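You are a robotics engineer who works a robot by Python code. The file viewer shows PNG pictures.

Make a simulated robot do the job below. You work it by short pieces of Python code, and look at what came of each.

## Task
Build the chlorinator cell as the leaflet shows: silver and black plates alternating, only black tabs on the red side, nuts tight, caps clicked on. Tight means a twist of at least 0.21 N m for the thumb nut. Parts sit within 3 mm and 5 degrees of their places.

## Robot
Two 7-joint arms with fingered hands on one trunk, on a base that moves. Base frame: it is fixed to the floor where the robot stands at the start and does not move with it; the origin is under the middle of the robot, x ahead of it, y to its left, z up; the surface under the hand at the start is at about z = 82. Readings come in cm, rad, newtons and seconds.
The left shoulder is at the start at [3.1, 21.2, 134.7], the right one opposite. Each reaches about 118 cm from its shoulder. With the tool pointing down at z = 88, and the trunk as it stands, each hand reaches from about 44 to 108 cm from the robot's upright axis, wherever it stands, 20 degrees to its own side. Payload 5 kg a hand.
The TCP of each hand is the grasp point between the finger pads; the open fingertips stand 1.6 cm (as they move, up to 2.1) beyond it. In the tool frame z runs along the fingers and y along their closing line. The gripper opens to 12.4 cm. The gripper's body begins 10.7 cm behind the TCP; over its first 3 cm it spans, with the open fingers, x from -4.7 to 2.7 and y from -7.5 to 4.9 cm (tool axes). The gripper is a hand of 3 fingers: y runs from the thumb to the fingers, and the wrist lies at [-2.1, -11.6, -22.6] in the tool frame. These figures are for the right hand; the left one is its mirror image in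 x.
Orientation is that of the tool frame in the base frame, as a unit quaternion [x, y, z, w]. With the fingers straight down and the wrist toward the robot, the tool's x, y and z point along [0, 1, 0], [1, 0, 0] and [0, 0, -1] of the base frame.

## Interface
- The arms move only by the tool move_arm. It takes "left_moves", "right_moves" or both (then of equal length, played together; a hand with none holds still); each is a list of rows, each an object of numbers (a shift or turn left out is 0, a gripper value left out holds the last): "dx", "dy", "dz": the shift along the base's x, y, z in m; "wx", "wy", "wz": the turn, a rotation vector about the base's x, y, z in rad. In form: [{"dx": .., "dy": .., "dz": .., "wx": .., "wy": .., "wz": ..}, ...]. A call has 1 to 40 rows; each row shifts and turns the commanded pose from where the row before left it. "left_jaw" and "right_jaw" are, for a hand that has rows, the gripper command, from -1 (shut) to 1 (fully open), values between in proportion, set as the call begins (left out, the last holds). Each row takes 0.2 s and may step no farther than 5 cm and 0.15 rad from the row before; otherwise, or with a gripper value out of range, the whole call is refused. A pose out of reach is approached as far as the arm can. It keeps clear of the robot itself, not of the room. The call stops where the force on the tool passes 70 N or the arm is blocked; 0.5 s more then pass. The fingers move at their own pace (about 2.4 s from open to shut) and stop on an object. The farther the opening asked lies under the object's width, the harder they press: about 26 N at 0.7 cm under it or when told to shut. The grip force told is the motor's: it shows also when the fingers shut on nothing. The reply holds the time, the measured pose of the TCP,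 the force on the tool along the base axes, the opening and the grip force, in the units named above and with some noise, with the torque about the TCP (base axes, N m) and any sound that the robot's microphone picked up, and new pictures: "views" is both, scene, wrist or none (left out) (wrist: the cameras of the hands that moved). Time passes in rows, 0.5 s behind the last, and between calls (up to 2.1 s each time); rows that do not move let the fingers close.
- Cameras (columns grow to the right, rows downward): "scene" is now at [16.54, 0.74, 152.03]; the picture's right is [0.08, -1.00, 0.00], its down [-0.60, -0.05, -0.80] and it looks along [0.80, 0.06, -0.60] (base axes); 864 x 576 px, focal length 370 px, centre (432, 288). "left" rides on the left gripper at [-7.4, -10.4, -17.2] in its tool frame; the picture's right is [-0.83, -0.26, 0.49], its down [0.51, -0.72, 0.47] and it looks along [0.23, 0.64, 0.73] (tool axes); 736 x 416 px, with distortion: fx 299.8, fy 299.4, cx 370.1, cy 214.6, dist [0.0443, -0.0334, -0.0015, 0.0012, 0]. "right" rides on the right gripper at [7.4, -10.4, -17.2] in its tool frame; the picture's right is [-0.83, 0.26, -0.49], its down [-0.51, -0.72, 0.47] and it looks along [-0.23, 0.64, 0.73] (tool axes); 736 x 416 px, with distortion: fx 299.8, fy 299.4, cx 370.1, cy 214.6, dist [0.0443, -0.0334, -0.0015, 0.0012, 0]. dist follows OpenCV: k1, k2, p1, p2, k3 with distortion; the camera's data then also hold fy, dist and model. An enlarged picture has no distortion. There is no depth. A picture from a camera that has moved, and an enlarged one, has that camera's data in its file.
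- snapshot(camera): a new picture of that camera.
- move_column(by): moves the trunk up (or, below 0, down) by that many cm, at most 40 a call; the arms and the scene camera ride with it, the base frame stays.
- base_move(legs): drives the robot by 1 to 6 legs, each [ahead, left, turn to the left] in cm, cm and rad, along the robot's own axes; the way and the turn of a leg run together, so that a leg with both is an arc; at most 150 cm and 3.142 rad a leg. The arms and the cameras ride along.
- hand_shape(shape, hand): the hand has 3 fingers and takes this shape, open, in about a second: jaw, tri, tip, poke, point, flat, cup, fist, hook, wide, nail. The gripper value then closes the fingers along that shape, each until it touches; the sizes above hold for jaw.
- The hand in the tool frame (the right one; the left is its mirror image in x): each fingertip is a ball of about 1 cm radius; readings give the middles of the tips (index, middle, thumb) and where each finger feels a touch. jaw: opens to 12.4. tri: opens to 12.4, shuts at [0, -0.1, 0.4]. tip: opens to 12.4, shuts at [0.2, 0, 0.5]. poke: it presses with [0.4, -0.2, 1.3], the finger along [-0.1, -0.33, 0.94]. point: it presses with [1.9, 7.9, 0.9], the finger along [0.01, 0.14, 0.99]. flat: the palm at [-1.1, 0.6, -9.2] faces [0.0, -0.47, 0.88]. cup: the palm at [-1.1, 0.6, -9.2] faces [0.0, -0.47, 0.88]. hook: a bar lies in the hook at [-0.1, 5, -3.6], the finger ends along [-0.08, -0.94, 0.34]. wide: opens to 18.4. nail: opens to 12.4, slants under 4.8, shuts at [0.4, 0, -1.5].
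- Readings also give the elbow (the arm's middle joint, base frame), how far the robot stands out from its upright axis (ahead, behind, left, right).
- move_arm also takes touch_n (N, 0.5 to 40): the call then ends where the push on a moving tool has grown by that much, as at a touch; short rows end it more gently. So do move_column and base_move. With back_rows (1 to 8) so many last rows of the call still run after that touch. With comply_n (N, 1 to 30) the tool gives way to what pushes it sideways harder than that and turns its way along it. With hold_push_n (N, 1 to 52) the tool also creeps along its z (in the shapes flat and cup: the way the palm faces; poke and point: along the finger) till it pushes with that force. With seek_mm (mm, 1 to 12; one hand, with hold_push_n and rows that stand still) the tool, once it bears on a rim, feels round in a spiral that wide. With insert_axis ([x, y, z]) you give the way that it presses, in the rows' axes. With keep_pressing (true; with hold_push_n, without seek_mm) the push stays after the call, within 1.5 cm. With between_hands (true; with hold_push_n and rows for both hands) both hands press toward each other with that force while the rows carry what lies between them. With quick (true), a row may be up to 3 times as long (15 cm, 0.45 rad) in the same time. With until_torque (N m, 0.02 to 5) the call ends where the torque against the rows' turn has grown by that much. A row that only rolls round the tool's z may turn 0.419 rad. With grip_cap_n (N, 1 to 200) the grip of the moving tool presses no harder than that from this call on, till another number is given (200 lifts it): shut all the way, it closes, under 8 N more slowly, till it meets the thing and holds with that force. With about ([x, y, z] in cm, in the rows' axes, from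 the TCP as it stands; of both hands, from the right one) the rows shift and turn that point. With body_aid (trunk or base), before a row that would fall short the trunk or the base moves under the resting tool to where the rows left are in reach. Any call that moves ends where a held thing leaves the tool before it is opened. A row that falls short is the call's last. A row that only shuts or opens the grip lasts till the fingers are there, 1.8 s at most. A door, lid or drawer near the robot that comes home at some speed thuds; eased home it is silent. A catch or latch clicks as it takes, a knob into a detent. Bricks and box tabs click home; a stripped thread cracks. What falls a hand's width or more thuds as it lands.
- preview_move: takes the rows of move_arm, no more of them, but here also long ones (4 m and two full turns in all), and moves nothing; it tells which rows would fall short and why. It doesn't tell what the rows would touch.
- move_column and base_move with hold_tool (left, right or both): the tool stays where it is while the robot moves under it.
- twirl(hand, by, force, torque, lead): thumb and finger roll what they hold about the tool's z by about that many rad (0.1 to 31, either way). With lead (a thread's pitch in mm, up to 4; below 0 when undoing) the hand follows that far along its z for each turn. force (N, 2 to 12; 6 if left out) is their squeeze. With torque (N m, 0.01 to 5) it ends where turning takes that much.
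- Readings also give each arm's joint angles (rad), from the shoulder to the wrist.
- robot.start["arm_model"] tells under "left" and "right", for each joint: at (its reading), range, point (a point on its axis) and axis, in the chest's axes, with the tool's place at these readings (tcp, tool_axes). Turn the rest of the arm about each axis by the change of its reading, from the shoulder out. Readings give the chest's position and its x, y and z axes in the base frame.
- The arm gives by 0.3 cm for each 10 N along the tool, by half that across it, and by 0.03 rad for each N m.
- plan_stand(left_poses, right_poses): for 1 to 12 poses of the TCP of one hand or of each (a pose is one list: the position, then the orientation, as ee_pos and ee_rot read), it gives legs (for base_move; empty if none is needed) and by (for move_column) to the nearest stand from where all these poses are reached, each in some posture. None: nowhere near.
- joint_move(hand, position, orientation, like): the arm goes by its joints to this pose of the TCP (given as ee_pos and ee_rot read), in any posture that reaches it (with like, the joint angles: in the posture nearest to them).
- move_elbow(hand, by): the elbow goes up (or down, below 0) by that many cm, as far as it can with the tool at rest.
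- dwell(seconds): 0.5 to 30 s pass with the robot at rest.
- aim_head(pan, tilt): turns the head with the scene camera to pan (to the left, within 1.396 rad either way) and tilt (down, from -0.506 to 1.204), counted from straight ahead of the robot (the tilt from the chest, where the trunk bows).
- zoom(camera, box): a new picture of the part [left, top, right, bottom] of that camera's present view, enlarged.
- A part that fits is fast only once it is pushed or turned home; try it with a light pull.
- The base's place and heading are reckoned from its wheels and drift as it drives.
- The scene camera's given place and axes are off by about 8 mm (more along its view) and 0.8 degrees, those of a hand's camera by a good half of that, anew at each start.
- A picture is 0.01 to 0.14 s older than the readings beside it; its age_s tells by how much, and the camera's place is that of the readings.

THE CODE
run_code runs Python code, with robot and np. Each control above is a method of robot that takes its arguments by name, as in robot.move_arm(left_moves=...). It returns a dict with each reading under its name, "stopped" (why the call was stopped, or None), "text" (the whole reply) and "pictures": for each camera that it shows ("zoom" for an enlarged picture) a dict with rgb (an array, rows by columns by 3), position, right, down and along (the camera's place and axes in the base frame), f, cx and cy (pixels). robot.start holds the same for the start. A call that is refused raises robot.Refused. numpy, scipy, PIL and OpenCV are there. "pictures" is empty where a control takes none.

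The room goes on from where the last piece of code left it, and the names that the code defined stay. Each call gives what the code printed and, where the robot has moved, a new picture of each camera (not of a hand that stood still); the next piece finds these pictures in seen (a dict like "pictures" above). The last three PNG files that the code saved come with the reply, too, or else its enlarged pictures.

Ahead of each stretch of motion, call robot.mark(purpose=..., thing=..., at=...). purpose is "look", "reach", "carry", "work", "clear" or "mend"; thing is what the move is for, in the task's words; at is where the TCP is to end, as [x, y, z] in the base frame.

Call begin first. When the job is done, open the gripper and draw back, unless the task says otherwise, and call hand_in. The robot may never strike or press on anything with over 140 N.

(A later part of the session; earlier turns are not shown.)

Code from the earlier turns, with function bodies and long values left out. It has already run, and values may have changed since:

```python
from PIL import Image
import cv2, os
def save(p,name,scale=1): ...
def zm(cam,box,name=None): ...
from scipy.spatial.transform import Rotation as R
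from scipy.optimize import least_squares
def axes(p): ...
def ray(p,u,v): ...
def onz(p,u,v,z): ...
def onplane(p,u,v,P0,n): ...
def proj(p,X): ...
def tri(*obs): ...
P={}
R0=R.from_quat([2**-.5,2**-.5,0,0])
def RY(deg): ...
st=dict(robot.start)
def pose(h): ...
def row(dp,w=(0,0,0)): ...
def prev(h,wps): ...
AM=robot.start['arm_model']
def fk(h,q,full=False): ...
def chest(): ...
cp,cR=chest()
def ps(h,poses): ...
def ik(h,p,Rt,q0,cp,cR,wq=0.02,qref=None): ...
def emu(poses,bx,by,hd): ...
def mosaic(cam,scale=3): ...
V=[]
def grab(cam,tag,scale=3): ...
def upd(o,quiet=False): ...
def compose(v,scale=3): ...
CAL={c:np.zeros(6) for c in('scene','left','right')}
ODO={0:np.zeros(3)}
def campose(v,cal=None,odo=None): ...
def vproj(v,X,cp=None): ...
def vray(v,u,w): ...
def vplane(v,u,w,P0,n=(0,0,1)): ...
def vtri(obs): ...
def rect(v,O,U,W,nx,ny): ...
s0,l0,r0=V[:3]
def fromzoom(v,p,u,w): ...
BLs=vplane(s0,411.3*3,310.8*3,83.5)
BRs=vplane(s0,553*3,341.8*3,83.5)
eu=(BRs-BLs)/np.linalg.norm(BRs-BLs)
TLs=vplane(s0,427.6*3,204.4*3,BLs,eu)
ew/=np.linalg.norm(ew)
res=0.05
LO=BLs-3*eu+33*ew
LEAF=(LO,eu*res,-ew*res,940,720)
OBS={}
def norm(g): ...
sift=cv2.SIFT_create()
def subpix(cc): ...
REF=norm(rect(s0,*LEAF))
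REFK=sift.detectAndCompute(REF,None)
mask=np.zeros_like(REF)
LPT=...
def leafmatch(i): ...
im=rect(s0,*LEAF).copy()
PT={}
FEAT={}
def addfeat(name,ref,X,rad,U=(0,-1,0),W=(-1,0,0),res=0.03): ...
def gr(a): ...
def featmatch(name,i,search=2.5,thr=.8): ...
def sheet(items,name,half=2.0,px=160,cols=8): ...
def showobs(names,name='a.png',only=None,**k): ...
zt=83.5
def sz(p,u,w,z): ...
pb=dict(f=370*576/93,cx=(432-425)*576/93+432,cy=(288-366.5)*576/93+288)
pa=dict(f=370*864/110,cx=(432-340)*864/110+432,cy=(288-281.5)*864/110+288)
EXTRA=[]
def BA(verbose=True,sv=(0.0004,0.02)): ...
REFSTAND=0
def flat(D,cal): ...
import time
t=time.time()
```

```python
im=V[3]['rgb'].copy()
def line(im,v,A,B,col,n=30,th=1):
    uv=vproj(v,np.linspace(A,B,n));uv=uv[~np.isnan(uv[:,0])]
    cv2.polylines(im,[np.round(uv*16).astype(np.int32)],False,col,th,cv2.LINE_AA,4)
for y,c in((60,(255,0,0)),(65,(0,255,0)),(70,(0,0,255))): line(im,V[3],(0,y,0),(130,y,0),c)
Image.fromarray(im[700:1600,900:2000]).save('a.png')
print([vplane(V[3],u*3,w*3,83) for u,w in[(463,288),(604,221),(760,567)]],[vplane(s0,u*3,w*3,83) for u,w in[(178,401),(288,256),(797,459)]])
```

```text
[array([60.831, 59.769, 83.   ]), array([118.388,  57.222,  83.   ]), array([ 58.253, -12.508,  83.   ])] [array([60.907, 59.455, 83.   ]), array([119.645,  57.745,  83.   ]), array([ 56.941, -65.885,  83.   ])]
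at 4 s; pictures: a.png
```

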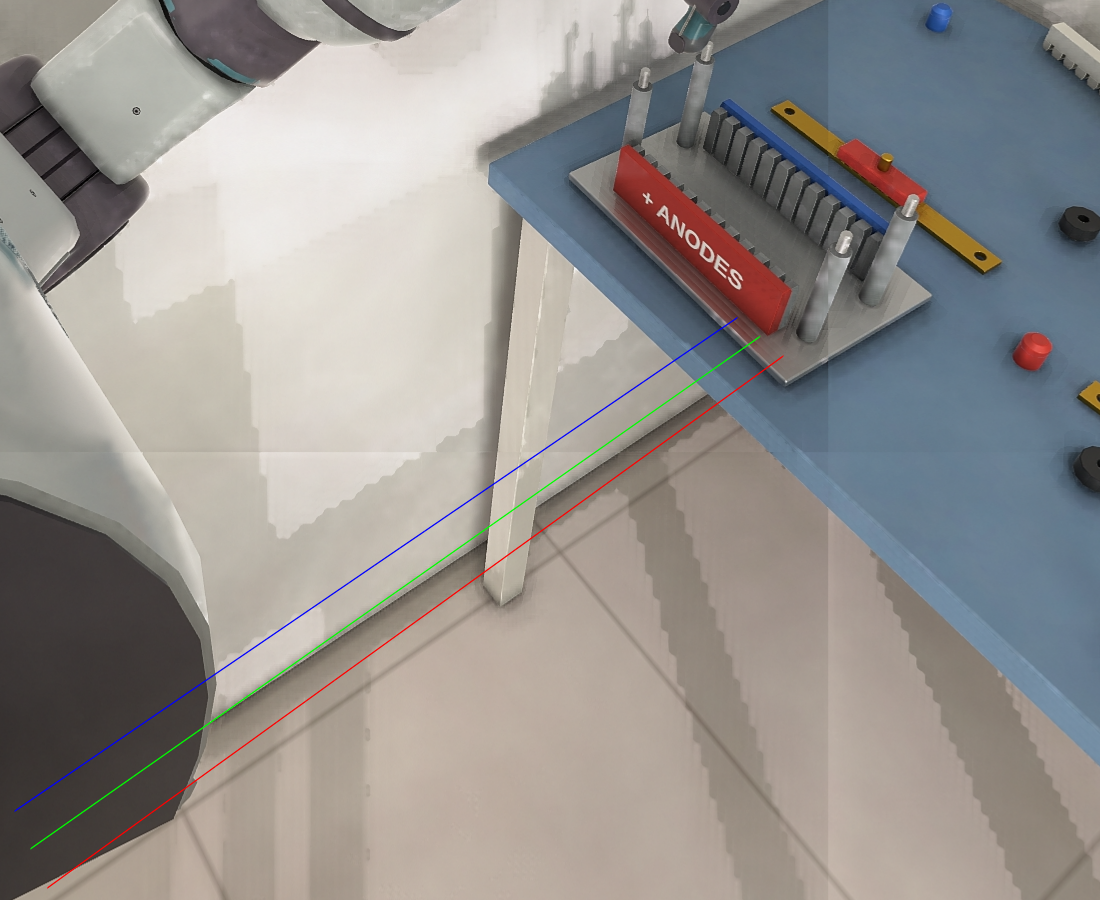

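```python
def stand_chest(bx,by,hd):
    Z=R.from_euler('z',hd,degrees=True).as_matrix();return Z@cp+[bx,by,0],Z@cR
RP=[(71,47,92,86),(71,47,106,86),(71,33,92,86),(75,-55,91,89),(75,-55,106,89),(75,-30,91,89),(75,-24,91,-91),(75,-24,106,-91),(75,-49,91,-91)]
rg=np.array(AM['right']['range'])
def best(h,p,Rt,c,q0):
    rg=np.array(AM[h]['range']);pc=c[1].T@(np.array(p)-c[0]);Rc=c[1].T@Rt.as_matrix()
    def f(q):
        a,b=fk(h,q);m=np.minimum(q-rg[:,0],rg[:,1]-q);return np.r_[a-pc,30*R.from_matrix(b@Rc.T).as_rotvec(),0.3*np.exp(-m/.3),0.02*(q-q0)]
    s=least_squares(f,q0,max_nfev=80);q=s.x;m=np.minimum(q-rg[:,0],rg[:,1]-q)
    return q,m,np.linalg.norm(s.fun[:6]),c[0]+c[1]@fk(h,q,True)[2][3]
for b in [(8,0,20),(8,0,28),(14,0,22),(14,3,22),(20,0,18)]:
    c=stand_chest(*b);print(b,ps('right',emu(RP,*b)))
    for p in RP:
        q0=np.array([1.0,0.8,-0.9,1.8,1.0,-1.4,2.0 if p[3]<0 else -0.5]);q,m,e,el=best('right',p[:3],RY(p[3]),c,q0)
        print('  ',p,q.round(2),'min margin J%d %.2f'%(m.argmin()+1,m.min()),round(e,2),el.round(0))
```

```text
(8, 0, 20) legs: [] by: -10.0
   (71, 47, 92, 86) [ 1.45  0.16 -1.43  1.24  1.27 -0.88 -0.12] min margin J2 0.56 0.0 [ 62.  -8. 118.]
   (71, 47, 106, 86) [ 1.63  0.19 -1.42  1.33  1.39 -0.99 -0.04] min margin J2 0.59 0.0 [ 64.  -8. 126.]
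   (71, 33, 92, 86) [ 1.3   0.44 -1.26  1.57  1.18 -0.99 -0.13] min margin J2 0.84 0.0 [ 61. -22. 113.]
   (75, -55, 91, 89) [ 1.02  1.58 -1.27  1.26  2.45 -1.19 -1.86] min margin J5 0.42 0.0 [ 37. -63. 133.]
   (75, -55, 106, 89) [ 1.55  1.68 -1.47  1.37  2.29 -1.41 -1.63] min margin J5 0.57 0.0 [ 33. -64. 136.]
   (75, -30, 91, 89) [ 0.33  1.34 -0.31  1.69  1.92 -1.08 -1.22] min margin J4 0.82 0.0 [ 38. -61. 123.]
   (75, -24, 91, -91) [ 1.78  1.09 -2.    1.91  1.19 -1.76  2.83] min margin J7 0.17 0.01 [ 56. -49. 132.]
   (75, -24, 106, -91) [ 2.26  1.09 -2.25  2.01  1.41 -1.84  2.78] min margin J6 0.17 0.0 [ 54. -50. 143.]
   (75, -49, 91, -91) [-0.56  1.84  0.16  1.84  1.14 -1.38  2.53] min margin J7 0.47 0.0 [ 45. -58. 141.]
(8, 0, 28) legs: [] by: -10.0
   (71, 47, 92, 86) [ 1.37  0.33 -1.31  1.35  1.17 -0.94 -0.06] min margin J2 0.73 0.0 [ 64.  -8. 116.]
   (71, 47, 106, 86) [ 1.57  0.36 -1.32  1.44  1.3  -1.05  0.03] min margin J2 0.77 0.0 [ 67.  -8. 124.]
   (71, 33, 92, 86) [ 1.22  0.59 -1.16  1.66  1.14 -1.01 -0.08] min margin J4 0.85 0.0 [ 63. -22. 112.]
   (75, -55, 91, 89) [ 1.77  1.77 -2.02  1.3   2.43 -1.19 -1.88] min margin J5 0.43 0.0 [ 38. -62. 133.]
   (75, -55, 106, 89) [ 1.74  1.87 -1.66  1.4   2.27 -1.43 -1.64] min margin J6 0.58 0.0 [ 33. -64. 135.]
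   (75, -30, 91, 89) [ 1.35  1.66 -1.6   1.74  2.27 -0.82 -1.42] min margin J5 0.59 0.0 [ 43. -60. 135.]
   (75, -24, 91, -91) [ 1.71  1.28 -1.93  1.98  1.15 -1.78  2.84] min margin J7 0.16 0.01 [ 56. -49. 132.]
   (75, -24, 106, -91) [ 2.31  1.32 -2.27  2.08  1.35 -1.93  2.78] min margin J6 0.08 0.01 [ 54. -51. 140.]
   (75, -49, 91, -91) [ 0.6   1.71 -0.95  1.89  1.05 -1.46  2.49] min margin J7 0.51 0.0 [ 44. -59. 139.]
(14, 0, 22) legs: [] by: 0.0
   (71, 47, 92, 86) [ 1.4   0.22 -1.41  1.42  1.12 -0.93  0.06] min margin J2 0.62 0.0 [ 68.  -9. 116.]
   (71, 47, 106, 86) [ 1.61  0.25 -1.41  1.51  1.27 -1.02  0.14] min margin J2 0.65 0.0 [ 71.  -9. 125.]
   (71, 33, 92, 86) [ 1.25  0.49 -1.26  1.73  1.07 -1.02  0.02] min margin J4 0.78 0.0 [ 67. -23. 112.]
   (75, -55, 91, 89) [ 1.67  1.75 -1.93  1.44  2.39 -1.15 -1.84] min margin J5 0.47 0.0 [ 38. -65. 134.]
   (75, -55, 106, 89) [ 1.7   1.86 -1.63  1.54  2.27 -1.39 -1.61] min margin J5 0.60 0.0 [ 33. -66. 136.]
   (75, -30, 91, 89) [ 1.09  1.62 -1.35  1.86  2.18 -0.79 -1.34] min margin J4 0.65 0.0 [ 44. -63. 135.]
   (75, -24, 91, -91) [ 1.66  1.2  -1.88  2.08  1.14 -1.83  2.92] min margin J7 0.08 0.01 [ 60. -51. 130.]
   (75, -24, 106, -91) [ 2.3   1.2  -2.28  2.18  1.41 -1.89  2.89] min margin J6 0.11 0.01 [ 58. -52. 142.]
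   (75, -49, 91, -91) [ 0.39  1.67 -0.71  2.    0.99 -1.52  2.53] min margin J7 0.47 0.0 [ 45. -62. 137.]
(14, 3, 22) legs: [] by: 0.0
   (71, 47, 92, 86) [ 1.37  0.28 -1.37  1.5   1.1  -0.95  0.06] min margin J2 0.68 0.0 [ 68.  -9. 115.]
   (71, 47, 106, 86) [ 1.58  0.31 -1.38  1.58  1.26 -1.04  0.14] min margin J2 0.71 0.0 [ 71.  -9. 124.]
   (71, 33, 92, 86) [ 1.22  0.55 -1.23  1.79  1.07 -1.03  0.01] min margin J4 0.73 0.0 [ 66. -23. 112.]
   (75, -55, 91, 89) [ 1.69  1.75 -1.95  1.37  2.41 -1.19 -1.9 ] min margin J5 0.45 0.0 [ 38. -62. 134.]
   (75, -55, 106, 89) [ 1.69  1.85 -1.62  1.47  2.28 -1.43 -1.67] min margin J6 0.58 0.0 [ 33. -63. 136.]
   (75, -30, 91, 89) [ 1.24  1.65 -1.5   1.83  2.22 -0.82 -1.42] min margin J5 0.64 0.0 [ 43. -60. 135.]
   (75, -24, 91, -91) [ 1.68  1.26 -1.91  2.08  1.11 -1.81  2.87] min margin J7 0.13 0.01 [ 58. -50. 131.]
   (75, -24, 106, -91) [ 2.31  1.28 -2.28  2.19  1.35 -1.92  2.83] min margin J6 0.09 0.01 [ 56. -52. 140.]
   (75, -49, 91, -91) [ 0.59  1.7  -0.93  1.97  0.99 -1.47  2.49] min margin J7 0.51 0.0 [ 44. -59. 138.]
(20, 0, 18) legs: [] by: 0.0
   (71, 47, 92, 86) [ 1.4   0.15 -1.46  1.5   1.05 -0.94  0.18] min margin J2 0.55 0.0 [ 72.  -9. 116.]
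   (71, 47, 106, 86) [ 1.63  0.16 -1.47  1.59  1.22 -1.02  0.26] min margin J2 0.57 0.0 [ 76.  -9. 126.]
   (71, 33, 92, 86) [ 1.26  0.42 -1.33  1.82  0.99 -1.04  0.14] min margin J4 0.69 0.0 [ 71. -23. 112.]
   (75, -55, 91, 89) [ 1.62  1.78 -1.88  1.57  2.35 -1.11 -1.82] min margin J5 0.51 0.0 [ 38. -66. 135.]
   (75, -55, 106, 89) [ 1.68  1.88 -1.61  1.67  2.26 -1.36 -1.59] min margin J5 0.61 0.0 [ 33. -67. 136.]
   (75, -30, 91, 89) [ 1.01  1.63 -1.29  1.98  2.1  -0.75 -1.29] min margin J4 0.53 0.0 [ 46. -64. 135.]
   (75, -24, 91, -91) [ 1.54  1.16 -1.78  2.18  1.11 -1.91  2.99] min margin J7 0.01 0.02 [ 63. -53. 128.]
   (75, -24, 106, -91) [ 2.29  1.14 -2.27  2.3   1.44 -1.89  2.99] min margin J7 0.01 0.02 [ 63. -53. 143.]
   (75, -49, 91, -91) [ 0.46  1.66 -0.79  2.11  0.94 -1.57  2.57] min margin J4 0.40 0.0 [ 46. -64. 137.]
at 4 s; pictures: scene
```

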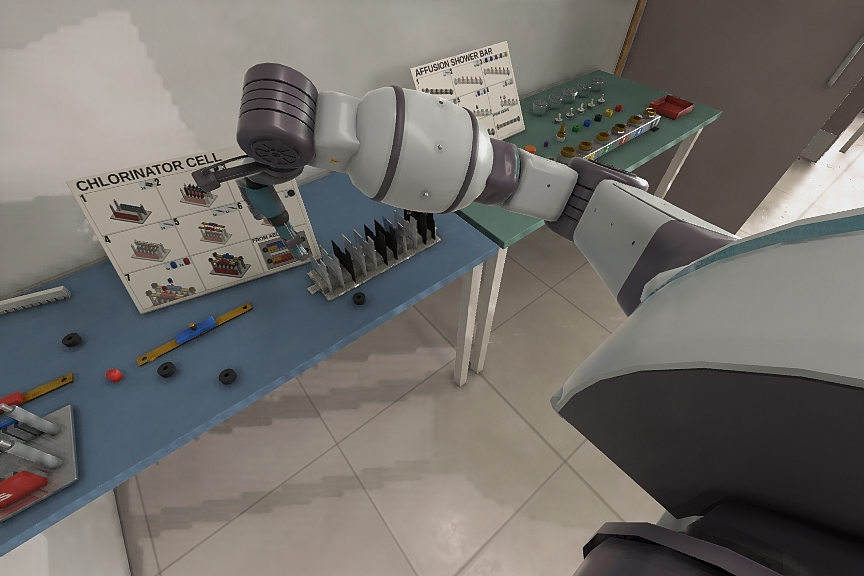

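```python
for b in [(8,5,20),(10,7,18),(8,8,15),(12,8,18),(11,5,20)]:
    c=stand_chest(*b);print(b,ps('right',emu(RP,*b)))
    for p in [RP[i] for i in (0,3,6,7)]:
        q0=np.array([1.0,0.8,-0.9,1.8,1.0,-1.4,2.0 if p[3]<0 else -0.5]);q,m,e,el=best('right',p[:3],RY(p[3]),c,q0)
        print('  ',p,q.round(2),'min margin J%d %.2f'%(m.argmin()+1,m.min()),round(e,2),el.round(0))
B0=(10,6,19);c=stand_chest(*B0)
CT={'left':(np.array([-7.4,-10.4,-17.2]),axes(dict(right=[-.83,-.26,.49],down=[.51,-.72,.47],along=[.23,.64,.73]))),'right':(np.array([7.4,-10.4,-17.2]),axes(dict(right=[-.83,.26,-.49],down=[-.51,-.72,.47],along=[-.23,.64,.73])))}
qL=np.array(st['left_joint angles']);rgl=np.array(AM['left']['range'])
def linfo(q,c):
    p,Rt,pts=fk('left',q,True);p=c[0]+c[1]@p;Rt=c[1]@Rt;pts=(c[0][:,None]+c[1]@pts.T).T
    cam=p+Rt@CT['left'][0];Rc=Rt@CT['left'][1];k=(np.array([71,40,91])-cam)@Rc
    return p,Rt,pts,cam,np.array([370+300*k[0]/k[2],214+300*k[1]/k[2]]),np.linalg.norm(k)
def f(q):
    p,Rt,pts,cam,uv,d=linfo(q,c);m=np.minimum(q-rgl[:,0],rgl[:,1]-q);loc=fk('left',q,True)[2];tip=p+Rt@[0,9,1.5]
    return np.r_[(uv-[500,170])/40,(d-42)/4,(cam[1]-37)/3,(cam[2]-116)/4,max(0,pts[3,1]-47),max(0,pts[5,1]-48),max(0,tip[1]-54),max(0,tip[0]-54),max(0,36-loc[3,1]),3*np.exp(-m/.25),1.0*(q-qL)]
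s=least_squares(f,[0,.4,0,2.1,.3,-1.2,0]);qP=s.x;p,Rt,pts,cam,uv,d=linfo(qP,c)
print('park q',qP,'tcp',p,'elbow',pts[3],'wrist',pts[5],'cam',cam,uv,d,'tool',Rt.T)
for a in np.linspace(0,1,9):
    p,Rt,pts,*_=linfo(qL+(qP-qL)*a,(cp,cR));print(round(a,2),p,pts[3],pts[5],p+Rt@[0,9,1.5])
```

```text
(8, 5, 20) legs: [[7.5, -7.5, 0.0]] by: 0.0
   (71, 47, 92, 86) [ 1.4   0.27 -1.37  1.37  1.22 -0.93 -0.11] min margin J2 0.67 0.0 [ 62.  -8. 116.]
   (75, -55, 91, 89) [-0.05  1.38  0.1   1.13  2.14 -1.42 -1.81] min margin J6 0.58 0.0 [ 35. -58. 125.]
   (75, -24, 91, -91) [ 1.78  1.18 -2.    1.92  1.14 -1.74  2.75] min margin J7 0.25 0.0 [ 53. -47. 132.]
   (75, -24, 106, -91) [ 2.27  1.21 -2.25  2.02  1.33 -1.86  2.69] min margin J6 0.15 0.0 [ 51. -49. 141.]
(10, 7, 18) legs: [[7.5, -7.5, 0.0]] by: 0.0
   (71, 47, 92, 86) [ 1.38  0.27 -1.37  1.45  1.19 -0.94 -0.08] min margin J2 0.68 0.0 [ 63.  -8. 115.]
   (75, -55, 91, 89) [-0.68  1.63  0.33  1.12  2.57 -1.26 -2.02] min margin J5 0.30 0.01 [ 39. -56. 134.]
   (75, -24, 91, -91) [ 1.78  1.19 -2.    1.95  1.11 -1.74  2.75] min margin J7 0.26 0.0 [ 53. -47. 132.]
   (75, -24, 106, -91) [ 2.27  1.22 -2.25  2.05  1.31 -1.86  2.68] min margin J6 0.14 0.0 [ 50. -48. 141.]
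(8, 8, 15) legs: [[7.5, -7.5, 0.0]] by: 0.0
   (71, 47, 92, 86) [ 1.41  0.23 -1.4   1.38  1.26 -0.92 -0.15] min margin J2 0.63 0.0 [ 61.  -7. 116.]
   (75, -55, 91, 89) [ 0.72  1.37 -0.69  1.    2.18 -1.46 -1.88] min margin J6 0.55 0.0 [ 36. -55. 126.]
   (75, -24, 91, -91) [ 1.8   1.11 -2.02  1.87  1.13 -1.71  2.7 ] min margin J6 0.29 0.0 [ 51. -45. 133.]
   (75, -24, 106, -91) [ 2.24  1.13 -2.23  1.97  1.32 -1.82  2.63] min margin J6 0.19 0.0 [ 49. -47. 142.]
(12, 8, 18) legs: [[7.5, -7.5, 0.0]] by: 0.0
   (71, 47, 92, 86) [ 1.36  0.3  -1.36  1.52  1.15 -0.96 -0.03] min margin J2 0.70 0.0 [ 65.  -8. 115.]
   (75, -55, 91, 89) [ 1.27  1.59 -1.56  1.15  2.48 -1.28 -2.  ] min margin J5 0.38 0.0 [ 39. -56. 133.]
   (75, -24, 91, -91) [ 1.76  1.23 -1.98  2.    1.09 -1.75  2.76] min margin J7 0.24 0.0 [ 53. -47. 132.]
   (75, -24, 106, -91) [ 2.29  1.27 -2.25  2.11  1.29 -1.89  2.69] min margin J6 0.12 0.0 [ 51. -49. 140.]
(11, 5, 20) legs: [[7.5, -7.5, 0.0]] by: 0.0
   (71, 47, 92, 86) [ 1.38  0.28 -1.37  1.45  1.16 -0.94 -0.03] min margin J2 0.68 0.0 [ 65.  -8. 115.]
   (75, -55, 91, 89) [ 1.51  1.62 -1.8   1.22  2.47 -1.24 -1.95] min margin J5 0.39 0.0 [ 38. -59. 134.]
   (75, -24, 91, -91) [ 1.75  1.21 -1.98  2.    1.12 -1.77  2.8 ] min margin J7 0.20 0.0 [ 55. -48. 132.]
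   (75, -24, 106, -91) [ 2.29  1.24 -2.26  2.1   1.33 -1.89  2.74] min margin J6 0.12 0.01 [ 53. -50. 141.]
park q [-0.007  0.417  0.165  2.449  0.519 -1.406  0.855] tcp [47.16  44.828 94.992] elbow [-7.515 43.307 91.741] wrist [ 30.523  47.767 114.002] cam [ 38.71   40.43  114.176] [490.953 147.05 ] 39.74915216296356 tool [[-0.599  0.62  -0.507]
 [ 0.743  0.667 -0.062]
 [ 0.3   -0.414 -0.86 ]]
0.0 [ 65.002  39.401 111.023] [ 21.194  55.571 106.661] [ 53.456  41.54  133.582] [ 74.    39.4  109.51]
0.12 [ 63.659  36.591 107.807] [ 19.185  53.974 103.685] [ 51.848  39.891 130.088] [ 72.668  36.725 106.368]
0.25 [ 61.981  34.009 104.923] [ 16.757  52.304 100.927] [ 49.886  38.426 126.854] [ 70.992  34.341 103.532]
0.38 [ 60.025  31.683 102.389] [13.941 50.566 98.444] [ 47.612  37.135 123.906] [ 69.026  32.279 101.016]
0.5 [ 57.845  29.641 100.215] [10.776 48.762 96.287] [ 45.068  36.008 121.263] [66.816 30.563 98.824]
0.62 [55.491 27.902 98.399] [ 7.305 46.898 94.503] [ 42.296  35.028 118.939] [64.404 29.211 96.951]
0.75 [53.005 26.481 96.933] [ 3.579 44.976 93.13 ] [ 39.335  34.181 116.949] [61.825 28.23  95.388]
0.88 [50.424 25.385 95.802] [-0.347 43.    92.201] [ 36.225  33.448 115.3  ] [59.109 27.622 94.122]
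1.0 [47.777 24.615 94.992] [-4.415 40.976 91.741] [ 33.003  32.81  114.002] [56.274 27.377 93.144]
at 4 s; pictures: scene
```

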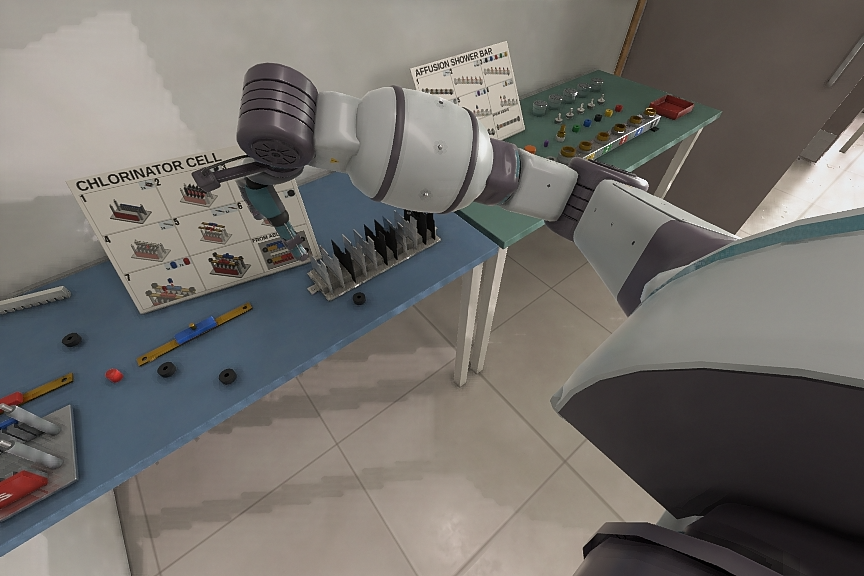

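```python
B0=(12,3,20);c=stand_chest(*B0)
def f(q):
    p,Rt,pts,cam,uv,d=linfo(q,c);m=np.minimum(q-rgl[:,0],rgl[:,1]-q);loc=fk('left',q,True)[2];tip=p+Rt@[0,9,1.5]
    return np.r_[(uv-[500,190])/40,(d-42)/4,(cam[1]-39)/3,(cam[2]-121)/2,max(0,pts[3,1]-47),max(0,pts[5,1]-48),max(0,tip[1]-54),max(0,tip[0]-55),max(0,37-loc[3,1]),3*np.exp(-m/.25),1.0*(q-qL)]
s=least_squares(f,qP);qP=s.x;p,Rt,pts,cam,uv,d=linfo(qP,c)
print('park q',qP,'tcp',p,'elbow',pts[3],'wrist',pts[5],'cam',cam,uv,d,'tip',p+Rt@[0,9,1.5])
for a in np.linspace(0,1,7):
    p,Rt,pts,*_=linfo(qL+(qP-qL)*a,(cp,cR));print(round(a,2),p,pts[3],pts[5],p+Rt@[0,9,1.5])
PL=(p,R.from_matrix(Rt))
Rw=R.from_euler('z',30,degrees=True)*R.from_euler('y',-22,degrees=True)*R0
qR,m,e,el=best('right',(70,-40,113),Rw,c,np.array([1.1,1.2,-0.9,1.9,1.2,-1.3,0.0]));print(qR,m.min(),e,el)
q0=np.array(st['right_joint angles'])
for a in np.linspace(0,1,9):
    p,Rt,pts=fk('right',q0+(qR-q0)*a,True);print(round(a,2),cp+cR@p,cp+cR@pts[3],cp+cR@pts[5])
PR=(cp+cR@p,R.from_matrix(cR@Rt))
```

```text
park q [ 0.178  0.522  0.179  2.438  0.637 -1.682  0.988] tcp [ 48.829  45.467 100.23 ] elbow [-0.024 47.044 93.437] wrist [ 34.552  48.12  121.109] cam [ 43.14   41.285 120.451] [496.335 172.688] 40.56209725674605 tip [55.325 51.183 97.335]
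0.0 [ 65.002  39.401 111.023] [ 21.194  55.571 106.661] [ 53.456  41.54  133.582] [ 74.    39.4  109.51]
0.17 [ 62.84   36.549 108.383] [ 19.185  54.047 103.763] [ 51.292  39.879 130.796] [ 71.814  36.955 106.788]
0.33 [ 60.417  34.025 106.081] [ 16.774  52.458 101.076] [ 48.817  38.463 128.274] [ 69.333  34.897 104.348]
0.5 [ 57.791  31.837 104.122] [13.987 50.805 98.653] [ 46.073  37.266 126.032] [ 66.598  33.229 102.188]
0.67 [ 55.008  29.991 102.502] [10.862 49.092 96.544] [ 43.102  36.261 124.082] [ 63.646  31.944 100.304]
0.83 [ 52.111  28.485 101.209] [ 7.439 47.323 94.793] [ 39.939  35.412 122.438] [60.503 31.029 98.688]
1.0 [ 49.132  27.31  100.23 ] [ 3.765 45.5   93.437] [ 36.624  34.685 121.109] [57.192 30.46  97.335]
[ 1.101  2.229 -1.375  2.2    0.2    0.169  1.399] 0.31310736269288864 0.00172428294985149 [ 17.674 -60.138 152.683]
0.0 [ 67.182 -17.621 108.598] [ 32.425 -54.335 115.942] [ 55.566 -19.74  131.127]
0.12 [ 62.098 -18.308 105.434] [ 27.169 -59.824 119.255] [ 54.558 -26.222 128.402]
0.25 [ 57.781 -19.99  105.039] [ 21.294 -64.165 123.195] [ 52.591 -32.96  126.297]
0.38 [ 55.303 -23.376 106.273] [ 14.983 -67.222 127.653] [ 49.623 -39.737 124.903]
0.5 [ 54.088 -28.97  107.703] [  8.429 -68.896 132.5  ] [ 45.652 -46.315 124.287]
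0.62 [ 52.56  -36.435 108.642] [  1.832 -69.131 137.589] [ 40.721 -52.44  124.475]
0.75 [ 49.566 -44.641 109.405] [ -4.608 -67.911 142.761] [ 34.921 -57.861 125.46 ]
0.88 [ 45.136 -52.59  110.72 ] [-10.7   -65.266 147.849] [ 28.383 -62.342 127.19 ]
1.0 [ 39.795 -60.245 113.   ] [-16.263 -61.27  152.683] [ 21.279 -65.675 129.573]
at 4 s; pictures: none, as the robot has not moved
```

```python
p,Rt,pts,*_=linfo(qP,(cp,cR));PL=(p,R.from_matrix(Rt))
Rw=R.from_euler('z',15,degrees=True)*R.from_euler('y',-17,degrees=True)*R0
qR,e,pts=ik('right',(72,-36,113),Rw,np.array([1.0,1.2,-0.8,2.0,1.0,-1.1,0.3]),*c,wq=0.1);print(qR,e,pts[3])
for a in np.linspace(0,1,9):
    p,Rt,pts=fk('right',q0+(qR-q0)*a,True);print(round(a,2),cp+cR@p,cp+cR@pts[3],cp+cR@pts[5])
PR=(cp+cR@p,R.from_matrix(cR@Rt))
```

```text
[ 1.414  2.119 -1.426  2.336  0.943 -0.439  0.781] 0.0010469443661258219 [ 18.139 -62.805 143.854]
0.0 [ 67.182 -17.621 108.598] [ 32.425 -54.335 115.942] [ 55.566 -19.74  131.127]
0.12 [ 61.057 -14.324 108.307] [ 28.185 -59.423 119.884] [ 54.199 -25.107 130.301]
0.25 [ 56.169 -12.635 112.256] [ 23.113 -63.554 123.963] [ 52.21  -30.652 129.77 ]
0.38 [ 55.183 -14.003 118.514] [ 17.323 -66.615 128.035] [ 49.518 -36.216 129.538]
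0.5 [ 57.652 -19.74  123.714] [ 10.955 -68.521 131.959] [ 46.073 -41.616 129.58 ]
0.62 [ 60.258 -29.688 125.278] [  4.174 -69.217 135.606] [ 41.866 -46.656 129.844]
0.75 [ 59.268 -41.498 122.835] [ -2.835 -68.676 138.863] [ 36.932 -51.143 130.259]
0.88 [ 53.115 -51.605 117.982] [ -9.874 -66.903 141.636] [ 31.355 -54.894 130.737]
1.0 [ 43.042 -57.169 113.001] [-16.737 -63.936 143.854] [ 25.264 -57.755 131.184]
at 4 s; pictures: none, as the robot has not moved
```

```python
robot.mark(purpose='clear',thing='chlorinator cell',at=PL[0].tolist())
o=upd(robot.joint_move(hand='left',position=PL[0].tolist(),orientation=PL[1].as_quat().tolist(),like=qP.tolist()))
def grabv(cam,tag,stand):
    v=grab(cam,tag);compose(v);v['stand']=stand;return len(V)-1
i=grabv('left','park0',0);print(i)
for tgt,yaw,pit in [((78,-40,110),25,-15),((78,-42,110),35,-10)]:
  Rw=R.from_euler('z',yaw,degrees=True)*R.from_euler('y',pit,degrees=True)*R0
  qR,e,pts=ik('right',tgt,Rw,np.array([0.9,1.3,-0.7,1.9,1.2,-1.1,0.0]),*c,wq=0.1);print(qR,e,pts[3])
  for a in np.linspace(0,1,9):
    p,Rt,pts=fk('right',q0+(qR-q0)*a,True);print(round(a,2),c[0]+c[1]@p,c[0]+c[1]@(p+Rt@[0,9,1.5]),c[0]+c[1]@pts[3],c[0]+c[1]@pts[5])
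```

```text
t: 5.4
left_ee_pos: [59.86, 35.49, 105.77]
left_ee_rot: [0.63, 0.772, -0.057, 0.06]
left_contact_force: [0.6, -0.4, 0.5]
left_torque: [-0.01, 0.0, 0.01]
left_opening: 12.37
left_finger_force: 0.0
left_shape: jaw
left_fingertips: [[-0.83, 7.08, 0.36], [1.57, 7.1, 0.55], [-0.08, -7.13, 0.17]]
left_joint angles: [0.494, 0.862, -0.045, 2.192, 0.757, -1.569, 0.744]
left_elbow: [14.09, 57.43, 105.4]
right_ee_pos: [67.2, -17.52, 108.52]
right_ee_rot: [0.707, 0.707, 0.0, 0.0]
right_contact_force: [-0.2, 0.2, 0.2]
right_torque: [0.01, 0.02, 0.0]
right_opening: 12.37
right_finger_force: 0.1
right_shape: jaw
right_fingertips: [[0.95, 7.12, 0.4], [-1.67, 7.24, 0.47], [-0.07, -7.08, 0.21]]
right_joint angles: [1.18, 0.819, -0.869, 2.087, -2.412, 1.587, -2.189]
right_elbow: [32.25, -53.91, 115.91]
the left forearm leant on something, up to 30 N
trunk travel left (down, up): [-53.1, 3.2]
robot x, y, heading: [-0.13, -0.01, 0.003]
stands out: [76.7, 26.0, 67.0, 63.4]
chest position: [1.12, -0.04, 135.29]
chest axes: [[0.9697, 0.0002, -0.2442], [-0.0001, 1.0, 0.0], [0.2442, 0.0, 0.9697]]
head pan, tilt: [-0.702, 0.848]
stops so far: 1
stopped (left hand): the arm was blocked; the commanded pose is now the measured one
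5
[ 0.551  2.163 -0.986  2.069  1.189  0.127  0.639] 0.002877439035866458 [ 31.425 -56.568 158.452]
0.0 [ 81.158   9.419 108.598] [ 89.619  12.493 107.115] [ 61.053 -36.968 115.942] [ 70.966   3.455 131.127]
0.12 [ 73.371   7.179 103.584] [80.82   9.055 98.661] [ 57.124 -44.054 117.601] [ 72.782  -3.601 126.615]
0.25 [ 67.618   4.916 104.131] [71.912  5.623 96.112] [ 52.744 -50.163 120.656] [ 73.44  -11.063 123.046]
0.38 [ 66.724   2.151 107.478] [66.123  2.858 98.402] [ 48.203 -55.064 125.023] [ 73.081 -18.668 120.638]
0.5 [ 70.326  -2.497 110.285] [ 65.36    0.204 103.123] [ 43.778 -58.565 130.534] [ 71.894 -26.135 119.549]
0.62 [ 75.534 -10.003 110.899] [ 69.567  -3.889 107.696] [ 39.716 -60.522 136.951] [ 70.1   -33.181 119.859]
0.75 [ 79.199 -19.904 109.944] [ 76.689 -11.146 110.429] [ 36.218 -60.849 143.974] [ 67.94  -39.529 121.569]
0.88 [ 79.853 -30.506 109.178] [ 83.346 -22.303 111.114] [ 33.428 -59.518 151.262] [ 65.657 -44.918 124.598]
1.0 [ 77.998 -40.    110.   ] [ 86.229 -36.162 110.881] [ 31.425 -56.568 158.452] [ 63.478 -49.122 128.787]
[ 1.39   1.964 -1.394  1.947  2.037 -0.538 -0.533] 0.0015579030147422365 [ 25.232 -63.278 141.576]
0.0 [ 81.158   9.419 108.598] [ 89.619  12.493 107.115] [ 61.053 -36.968 115.942] [ 70.966   3.455 131.127]
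0.12 [ 72.603  11.069 107.797] [ 79.723  14.734 103.424] [ 59.14  -42.477 119.398] [ 73.313  -1.792 129.73 ]
0.25 [ 67.702  11.69  114.226] [ 72.505  15.641 107.55 ] [ 56.361 -47.527 122.971] [ 75.177  -7.831 128.72 ]
0.38 [ 71.149   9.957 123.794] [ 73.014  14.639 116.188] [ 52.756 -52.017 126.56 ] [ 76.365 -14.56  128.122]
0.5 [ 81.717   2.996 130.153] [ 81.192   9.25  123.53 ] [ 48.389 -55.857 130.066] [ 76.694 -21.841 127.934]
0.62 [ 92.487 -10.158 129.253] [ 91.603  -2.032 125.2  ] [ 43.343 -58.965 133.399] [ 76.002 -29.497 128.12 ]
0.75 [ 95.902 -25.904 122.006] [ 97.183 -16.95  120.812] [ 37.721 -61.272 136.475] [ 74.156 -37.321 128.621]
0.88 [ 89.625 -37.83  113.543] [ 94.372 -30.049 113.959] [ 31.64  -62.723 139.221] [ 71.063 -45.082 129.35 ]
1.0 [ 77.999 -42.    110.001] [ 85.472 -36.767 110.086] [ 25.232 -63.278 141.576] [ 66.68  -52.531 130.2  ]
at 5 s; pictures: scene, left, 138_zoom.png, 139_zoom.png, 140_zoom.png
```

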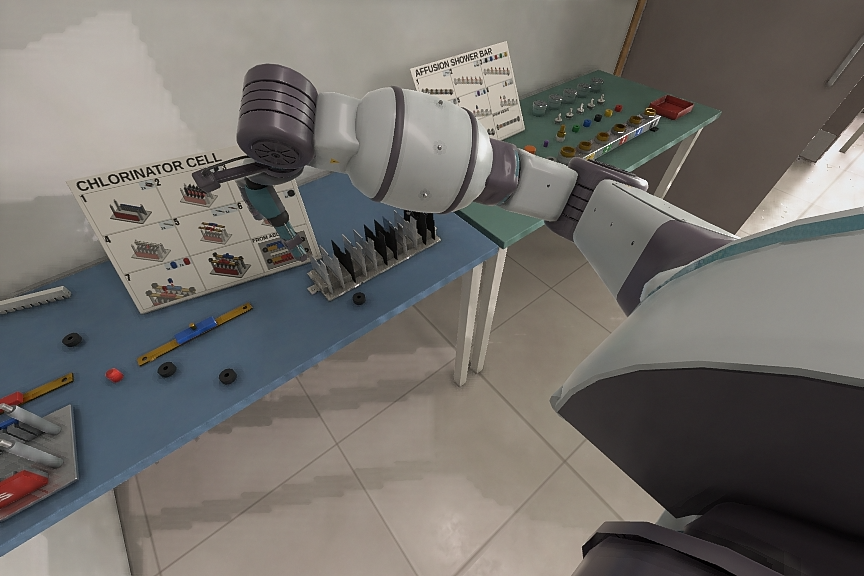

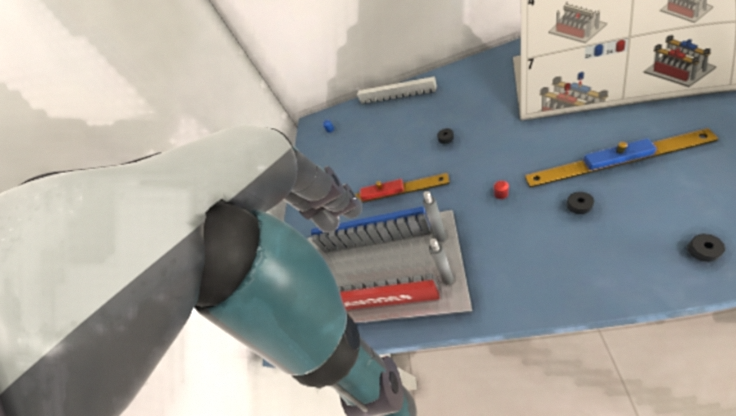

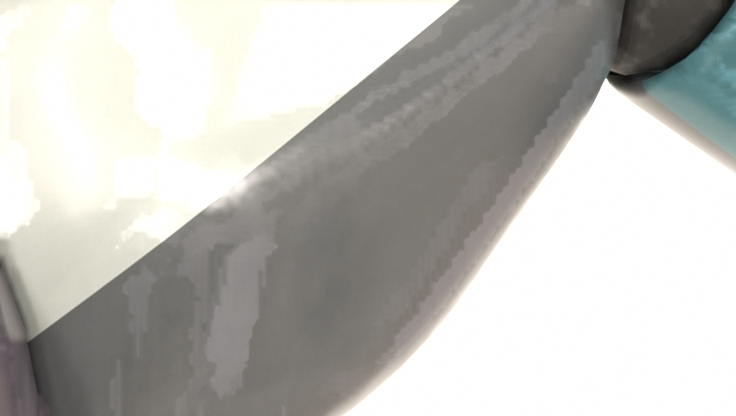

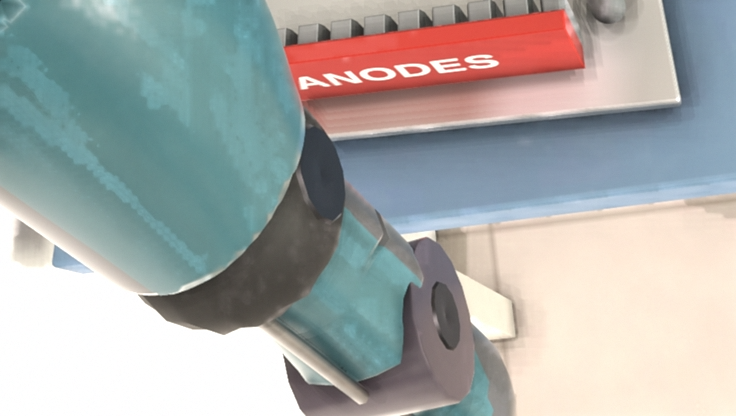

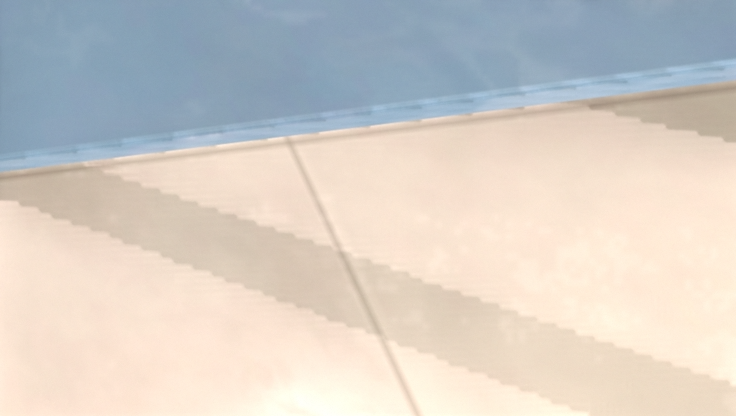

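```python
robot.mark(purpose='mend',thing='left elbow off the wall',at=list(st['left_ee_pos']))
o=upd(robot.move_elbow(hand='left',by=-9))
Image.fromarray(np.zeros((8,8,3),np.uint8)).save('a.png')
```

```text
t: 6.9
left_ee_pos: [59.83, 35.5, 105.77]
left_ee_rot: [0.63, 0.772, -0.058, 0.06]
left_contact_force: [0.6, -0.5, -0.8]
left_torque: [-0.01, 0.0, 0.01]
left_opening: 12.37
left_finger_force: 0.0
left_shape: jaw
left_fingertips: [[-0.83, 7.08, 0.36], [1.57, 7.1, 0.55], [-0.08, -7.13, 0.17]]
left_joint angles: [0.51, 0.55, 0.134, 2.19, 0.583, -1.777, 0.478]
left_elbow: [17.08, 46.55, 96.35]
right_ee_pos: [67.15, -17.48, 108.58]
right_ee_rot: [0.707, 0.707, 0.001, 0.0]
right_contact_force: [-0.1, 0.4, 0.8]
right_torque: [-0.01, -0.01, 0.0]
right_opening: 12.37
right_finger_force: 0.1
right_shape: jaw
right_fingertips: [[0.95, 7.12, 0.4], [-1.67, 7.24, 0.47], [-0.07, -7.08, 0.21]]
right_joint angles: [1.178, 0.819, -0.871, 2.086, -2.412, 1.587, -2.19]
right_elbow: [32.25, -53.91, 115.91]
trunk travel left (down, up): [-53.1, 3.2]
robot x, y, heading: [-0.13, -0.02, 0.003]
stands out: [76.7, 26.0, 55.2, 63.4]
chest position: [1.13, 0.0, 135.4]
chest axes: [[0.9701, 0.0, -0.2426], [0.0, 1.0, -0.0003], [0.2426, 0.0003, 0.9701]]
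head pan, tilt: [-0.702, 0.848]
stops so far: 1
at 7 s; pictures: scene, a.png
```

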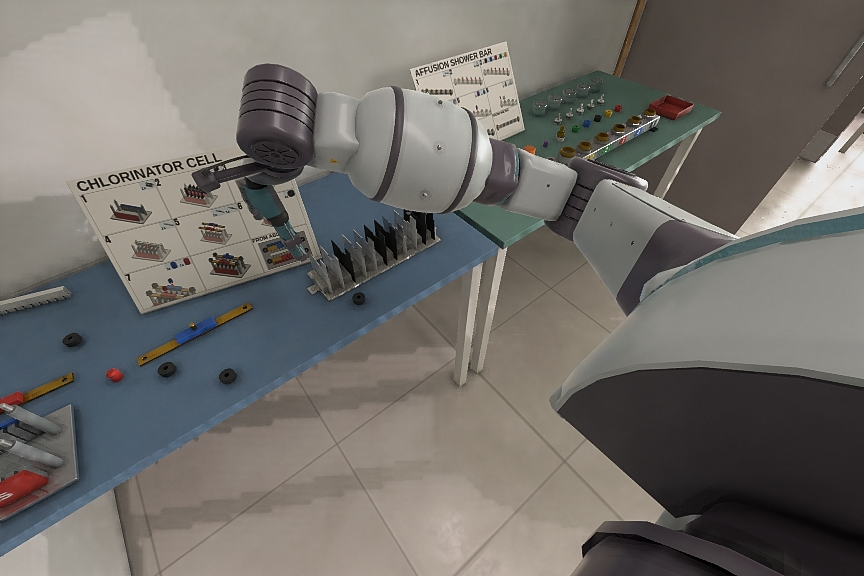

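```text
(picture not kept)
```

```python
from scipy.spatial.transform import Slerp
def plan(p0,r0,wps,v=4.4,w=0.135,blend=3.0,ramp=2.0):
    """rows through waypoints [(pos,Rot or None[,blend cm])], corners rounded, speed ramped"""
    Ps=[np.array(p0,float)];Rs=[r0];bl=[0]
    for x in wps: Ps.append(np.array(x[0],float));Rs.append(Rs[-1] if x[1] is None else x[1]);bl.append(x[2] if len(x)>2 else blend)
    n=len(Ps)-1;Ls=[np.linalg.norm(Ps[i+1]-Ps[i]) for i in range(n)]
    sl=Slerp(np.arange(n+1),R.concatenate(Rs))
    def pos(u): i=min(int(u),n-1);return Ps[i]+(Ps[i+1]-Ps[i])*(u-i)
    us=np.linspace(0,n,200*n+1);X=np.array([pos(u) for u in us])
    for i in range(1,n):
        if bl[i]<=0 or min(Ls[i-1],Ls[i])<1e-6: continue
        a=min(bl[i]/Ls[i-1],.5);b=min(bl[i]/Ls[i],.5);A,B=pos(i-a),pos(i+b);m=(us>i-a)&(us<i+b)
        t=np.where(us[m]<i,.5*(us[m]-i+a)/a,.5+.5*(us[m]-i)/b)[:,None];X[m]=(1-t)**2*A+2*t*(1-t)*Ps[i]+t*t*B
    Q=sl(us);ds=np.maximum(np.linalg.norm(np.diff(X,axis=0),axis=1)/v,(Q[1:]*Q[:-1].inv()).magnitude()/w)+1e-9
    S=np.r_[0,np.cumsum(ds)];N=max(1,int(np.ceil(S[-1])))
    while True:
        k=np.arange(N)+.5;sp=np.minimum(1,np.minimum(k+.5,N-k+.5)/(ramp+1)) if ramp else np.ones(N)
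        if sp.sum()>=S[-1]: break
        N+=1
    sk=np.r_[0,np.cumsum(sp)]/sp.sum()*S[-1];uk=np.clip(np.interp(sk,S,us),0,n)
    Xk=np.stack([np.interp(uk,us,X[:,j]) for j in range(3)],1);Qk=sl(uk)
    return [row(Xk[i+1]-Xk[i],(Qk[i+1]*Qk[i].inv()).as_rotvec()) for i in range(N)]
def brief(h,o):
    p,r=pose(h);e=(r*R0.inv()).as_euler('ZYX',degrees=True)
    extra=[l for l in o['text'].split('\n') if not l.startswith(('t:','left_','right_','trunk','robot x','stands','chest','head pan','stops so'))]
    print('t',o.get('t'),h,p,'ypr',e.round(2),'F',o[h+'_contact_force'],'T',o[h+'_torque'],'open',o[h+'_opening'],'grip',o[h+'_finger_force'],'q',o[h+'_joint angles'],'elbow',o[h+'_elbow'],*extra)
def mv(h,rows,jaw=None,**k):
    if jaw is not None: k[h+'_jaw']=float(jaw)
    o=upd(robot.move_arm(**{h+'_moves':rows},**k),True);brief(h,o);return o
def go(h,wps,jaw=None,v=4.4,w=.135,blend=3.,ramp=2.,hold=0,dry=False,**k):
    rows=plan(*pose(h),wps,v,w,blend,ramp)+[row((0,0,0))]*hold
    if dry: print(len(rows),robot.preview_move(**{h+'_moves':rows[:40]})['text']);return rows
    return mv(h,rows,jaw,**k)
def J(op): return op/6.2-1
def blank(): Image.fromarray(np.zeros((8,8,3),np.uint8)).save('a.png')
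p,r=pose('left');mid=(p+PL[0])/2;rm=Slerp([0,1],R.concatenate([r,PL[1]]))(.5)
go('left',[PL],dry=True)
robot.mark(purpose='clear',thing='chlorinator cell',at=mid.tolist())
go('left',[(mid,rm)],v=2.5)
```

```text
6 every row is in reach
left fingertips at the last pose, as now bent (base frame): [[56.0, 29.5, 99.0], [54.8, 31.4, 97.8], [42.9, 24.1, 101.3]]
t 8.4 left [ 54.48  31.24 102.94] ypr [ 19.04   4.73 -18.62] F [0.6, -0.3, 0.0] T [-0.01, -0.02, 0.01] open 12.37 grip 0.1 q [0.374, 0.429, 0.208, 2.32, 0.559, -1.813, 0.642] elbow [12.24, 41.9, 92.5] left joints allow a turn about the tool's z of: [4.014, -0.349]
at 8 s; pictures: scene, left
```

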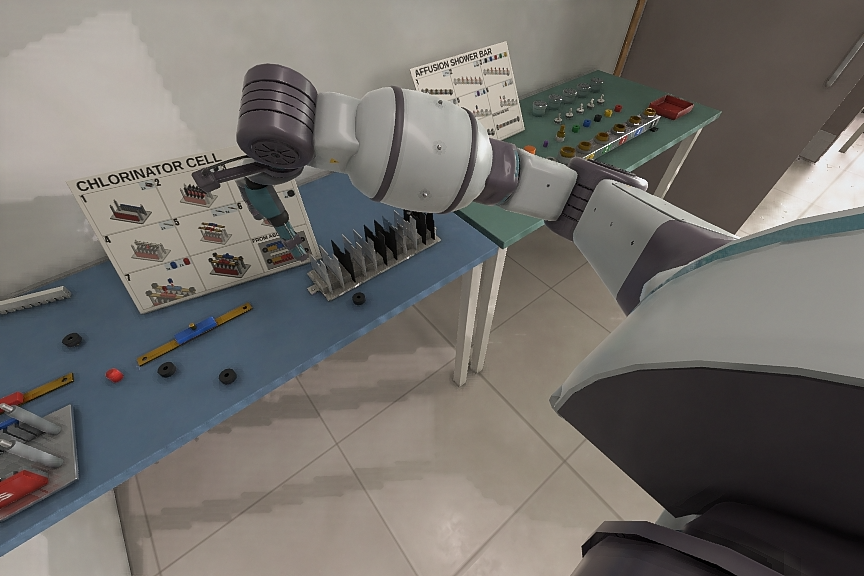

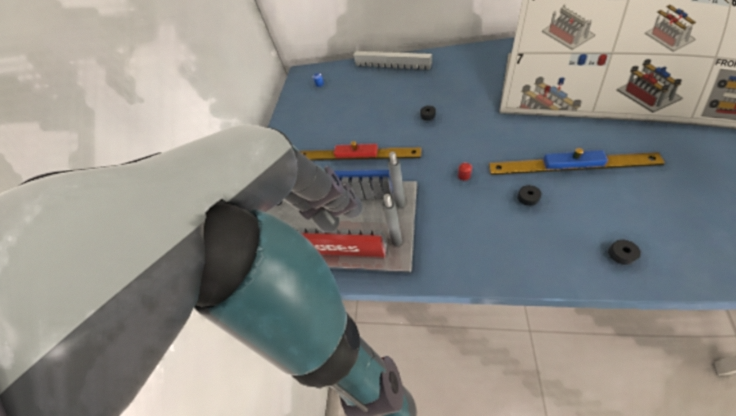

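```python
grabv('left','park1',0)
robot.mark(purpose='clear',thing='chlorinator cell',at=PL[0].tolist())
o=go('left',[PL],v=2.5)
grabv('left','park2',0)
assert st['left_elbow'][1]<46 and not o['stopped']
robot.mark(purpose='reach',thing='black plate',at=[81.,9.5,108.6])
o=upd(robot.base_move(legs=[[12.5,0.9,0.346]]));blank()
```

```text
t 9.8 left [ 49.22  27.67 100.03] ypr [ 25.7   10.16 -26.86] F [-0.4, -0.3, 0.3] T [0.01, 0.05, 0.0] open 12.37 grip 0.0 q [0.213, 0.353, 0.25, 2.433, 0.565, -1.78, 0.826] elbow [5.12, 38.44, 89.77] left joints allow a turn about the tool's z of: [4.363, -0.349]
t: 11.7
left_ee_pos: [49.2, 45.75, 99.95]
left_ee_rot: [0.347, 0.904, -0.169, 0.182]
left_contact_force: [-0.2, -0.3, 0.7]
left_torque: [-0.02, 0.06, 0.0]
left_opening: 12.37
left_finger_force: 0.1
left_shape: jaw
left_fingertips: [[-0.83, 7.08, 0.36], [1.57, 7.1, 0.55], [-0.08, -7.13, 0.17]]
left_joint angles: [0.213, 0.354, 0.25, 2.433, 0.567, -1.782, 0.826]
left_elbow: [3.82, 41.05, 90.24]
right_ee_pos: [81.39, 9.68, 108.5]
right_ee_rot: [0.575, 0.818, 0.0, 0.0]
right_contact_force: [-0.3, 0.3, -0.3]
right_torque: [0.0, 0.02, 0.03]
right_opening: 12.37
right_finger_force: 0.1
right_shape: jaw
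right_fingertips: [[0.95, 7.12, 0.4], [-1.67, 7.24, 0.47], [-0.07, -7.08, 0.21]]
right_joint angles: [1.18, 0.819, -0.869, 2.087, -2.41, 1.588, -2.189]
right_elbow: [61.37, -36.93, 116.22]
trunk travel left (down, up): [-53.1, 3.3]
robot x, y, heading: [12.16, 2.97, 0.35]
stands out: [76.8, 26.0, 46.5, 63.4]
chest position: [13.6, 3.62, 135.29]
chest axes: [[0.9113, 0.3301, -0.2462], [-0.3407, 0.9402, -0.0004], [0.2314, 0.0843, 0.9692]]
head pan, tilt: [-0.702, 0.848]
stops so far: 1
at 12 s; pictures: scene, right, left, a.png
```

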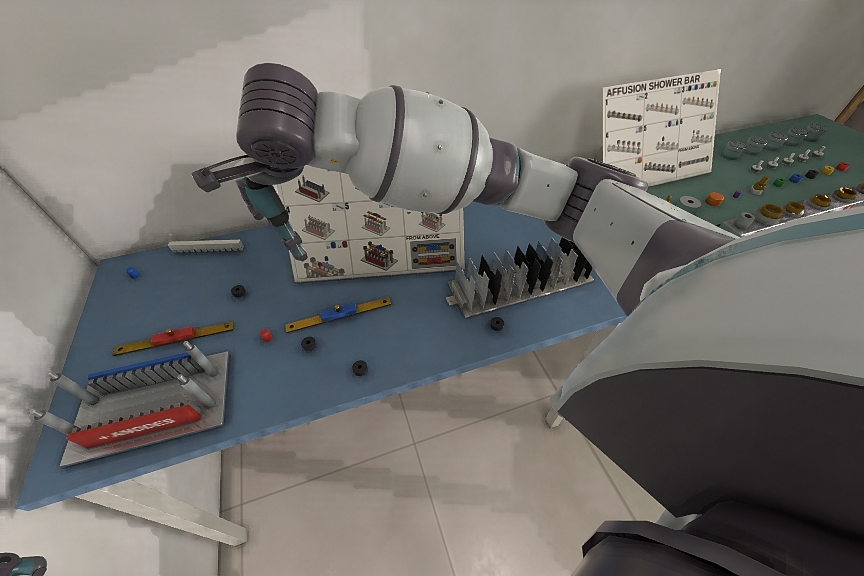

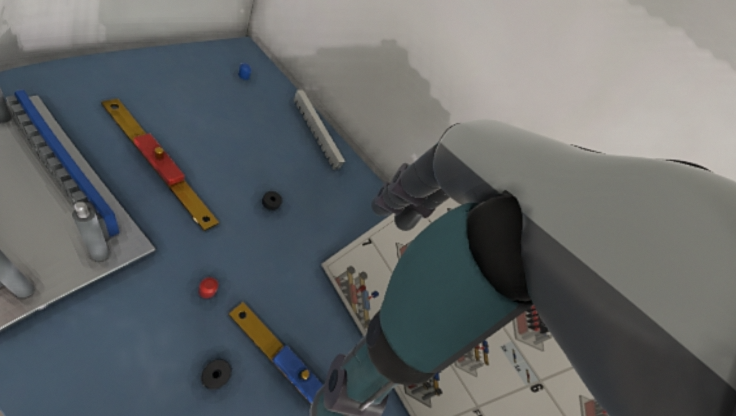

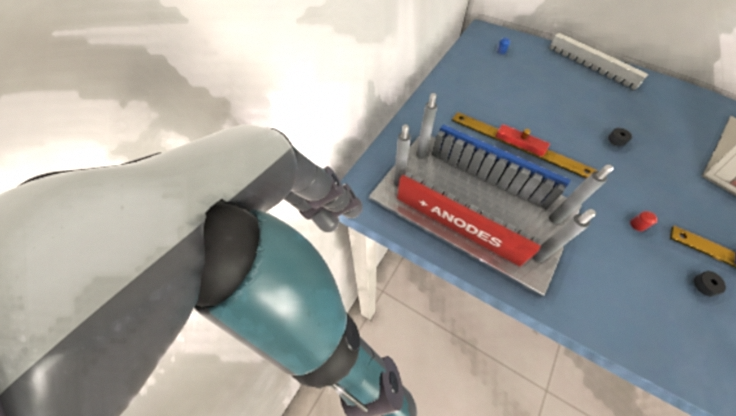

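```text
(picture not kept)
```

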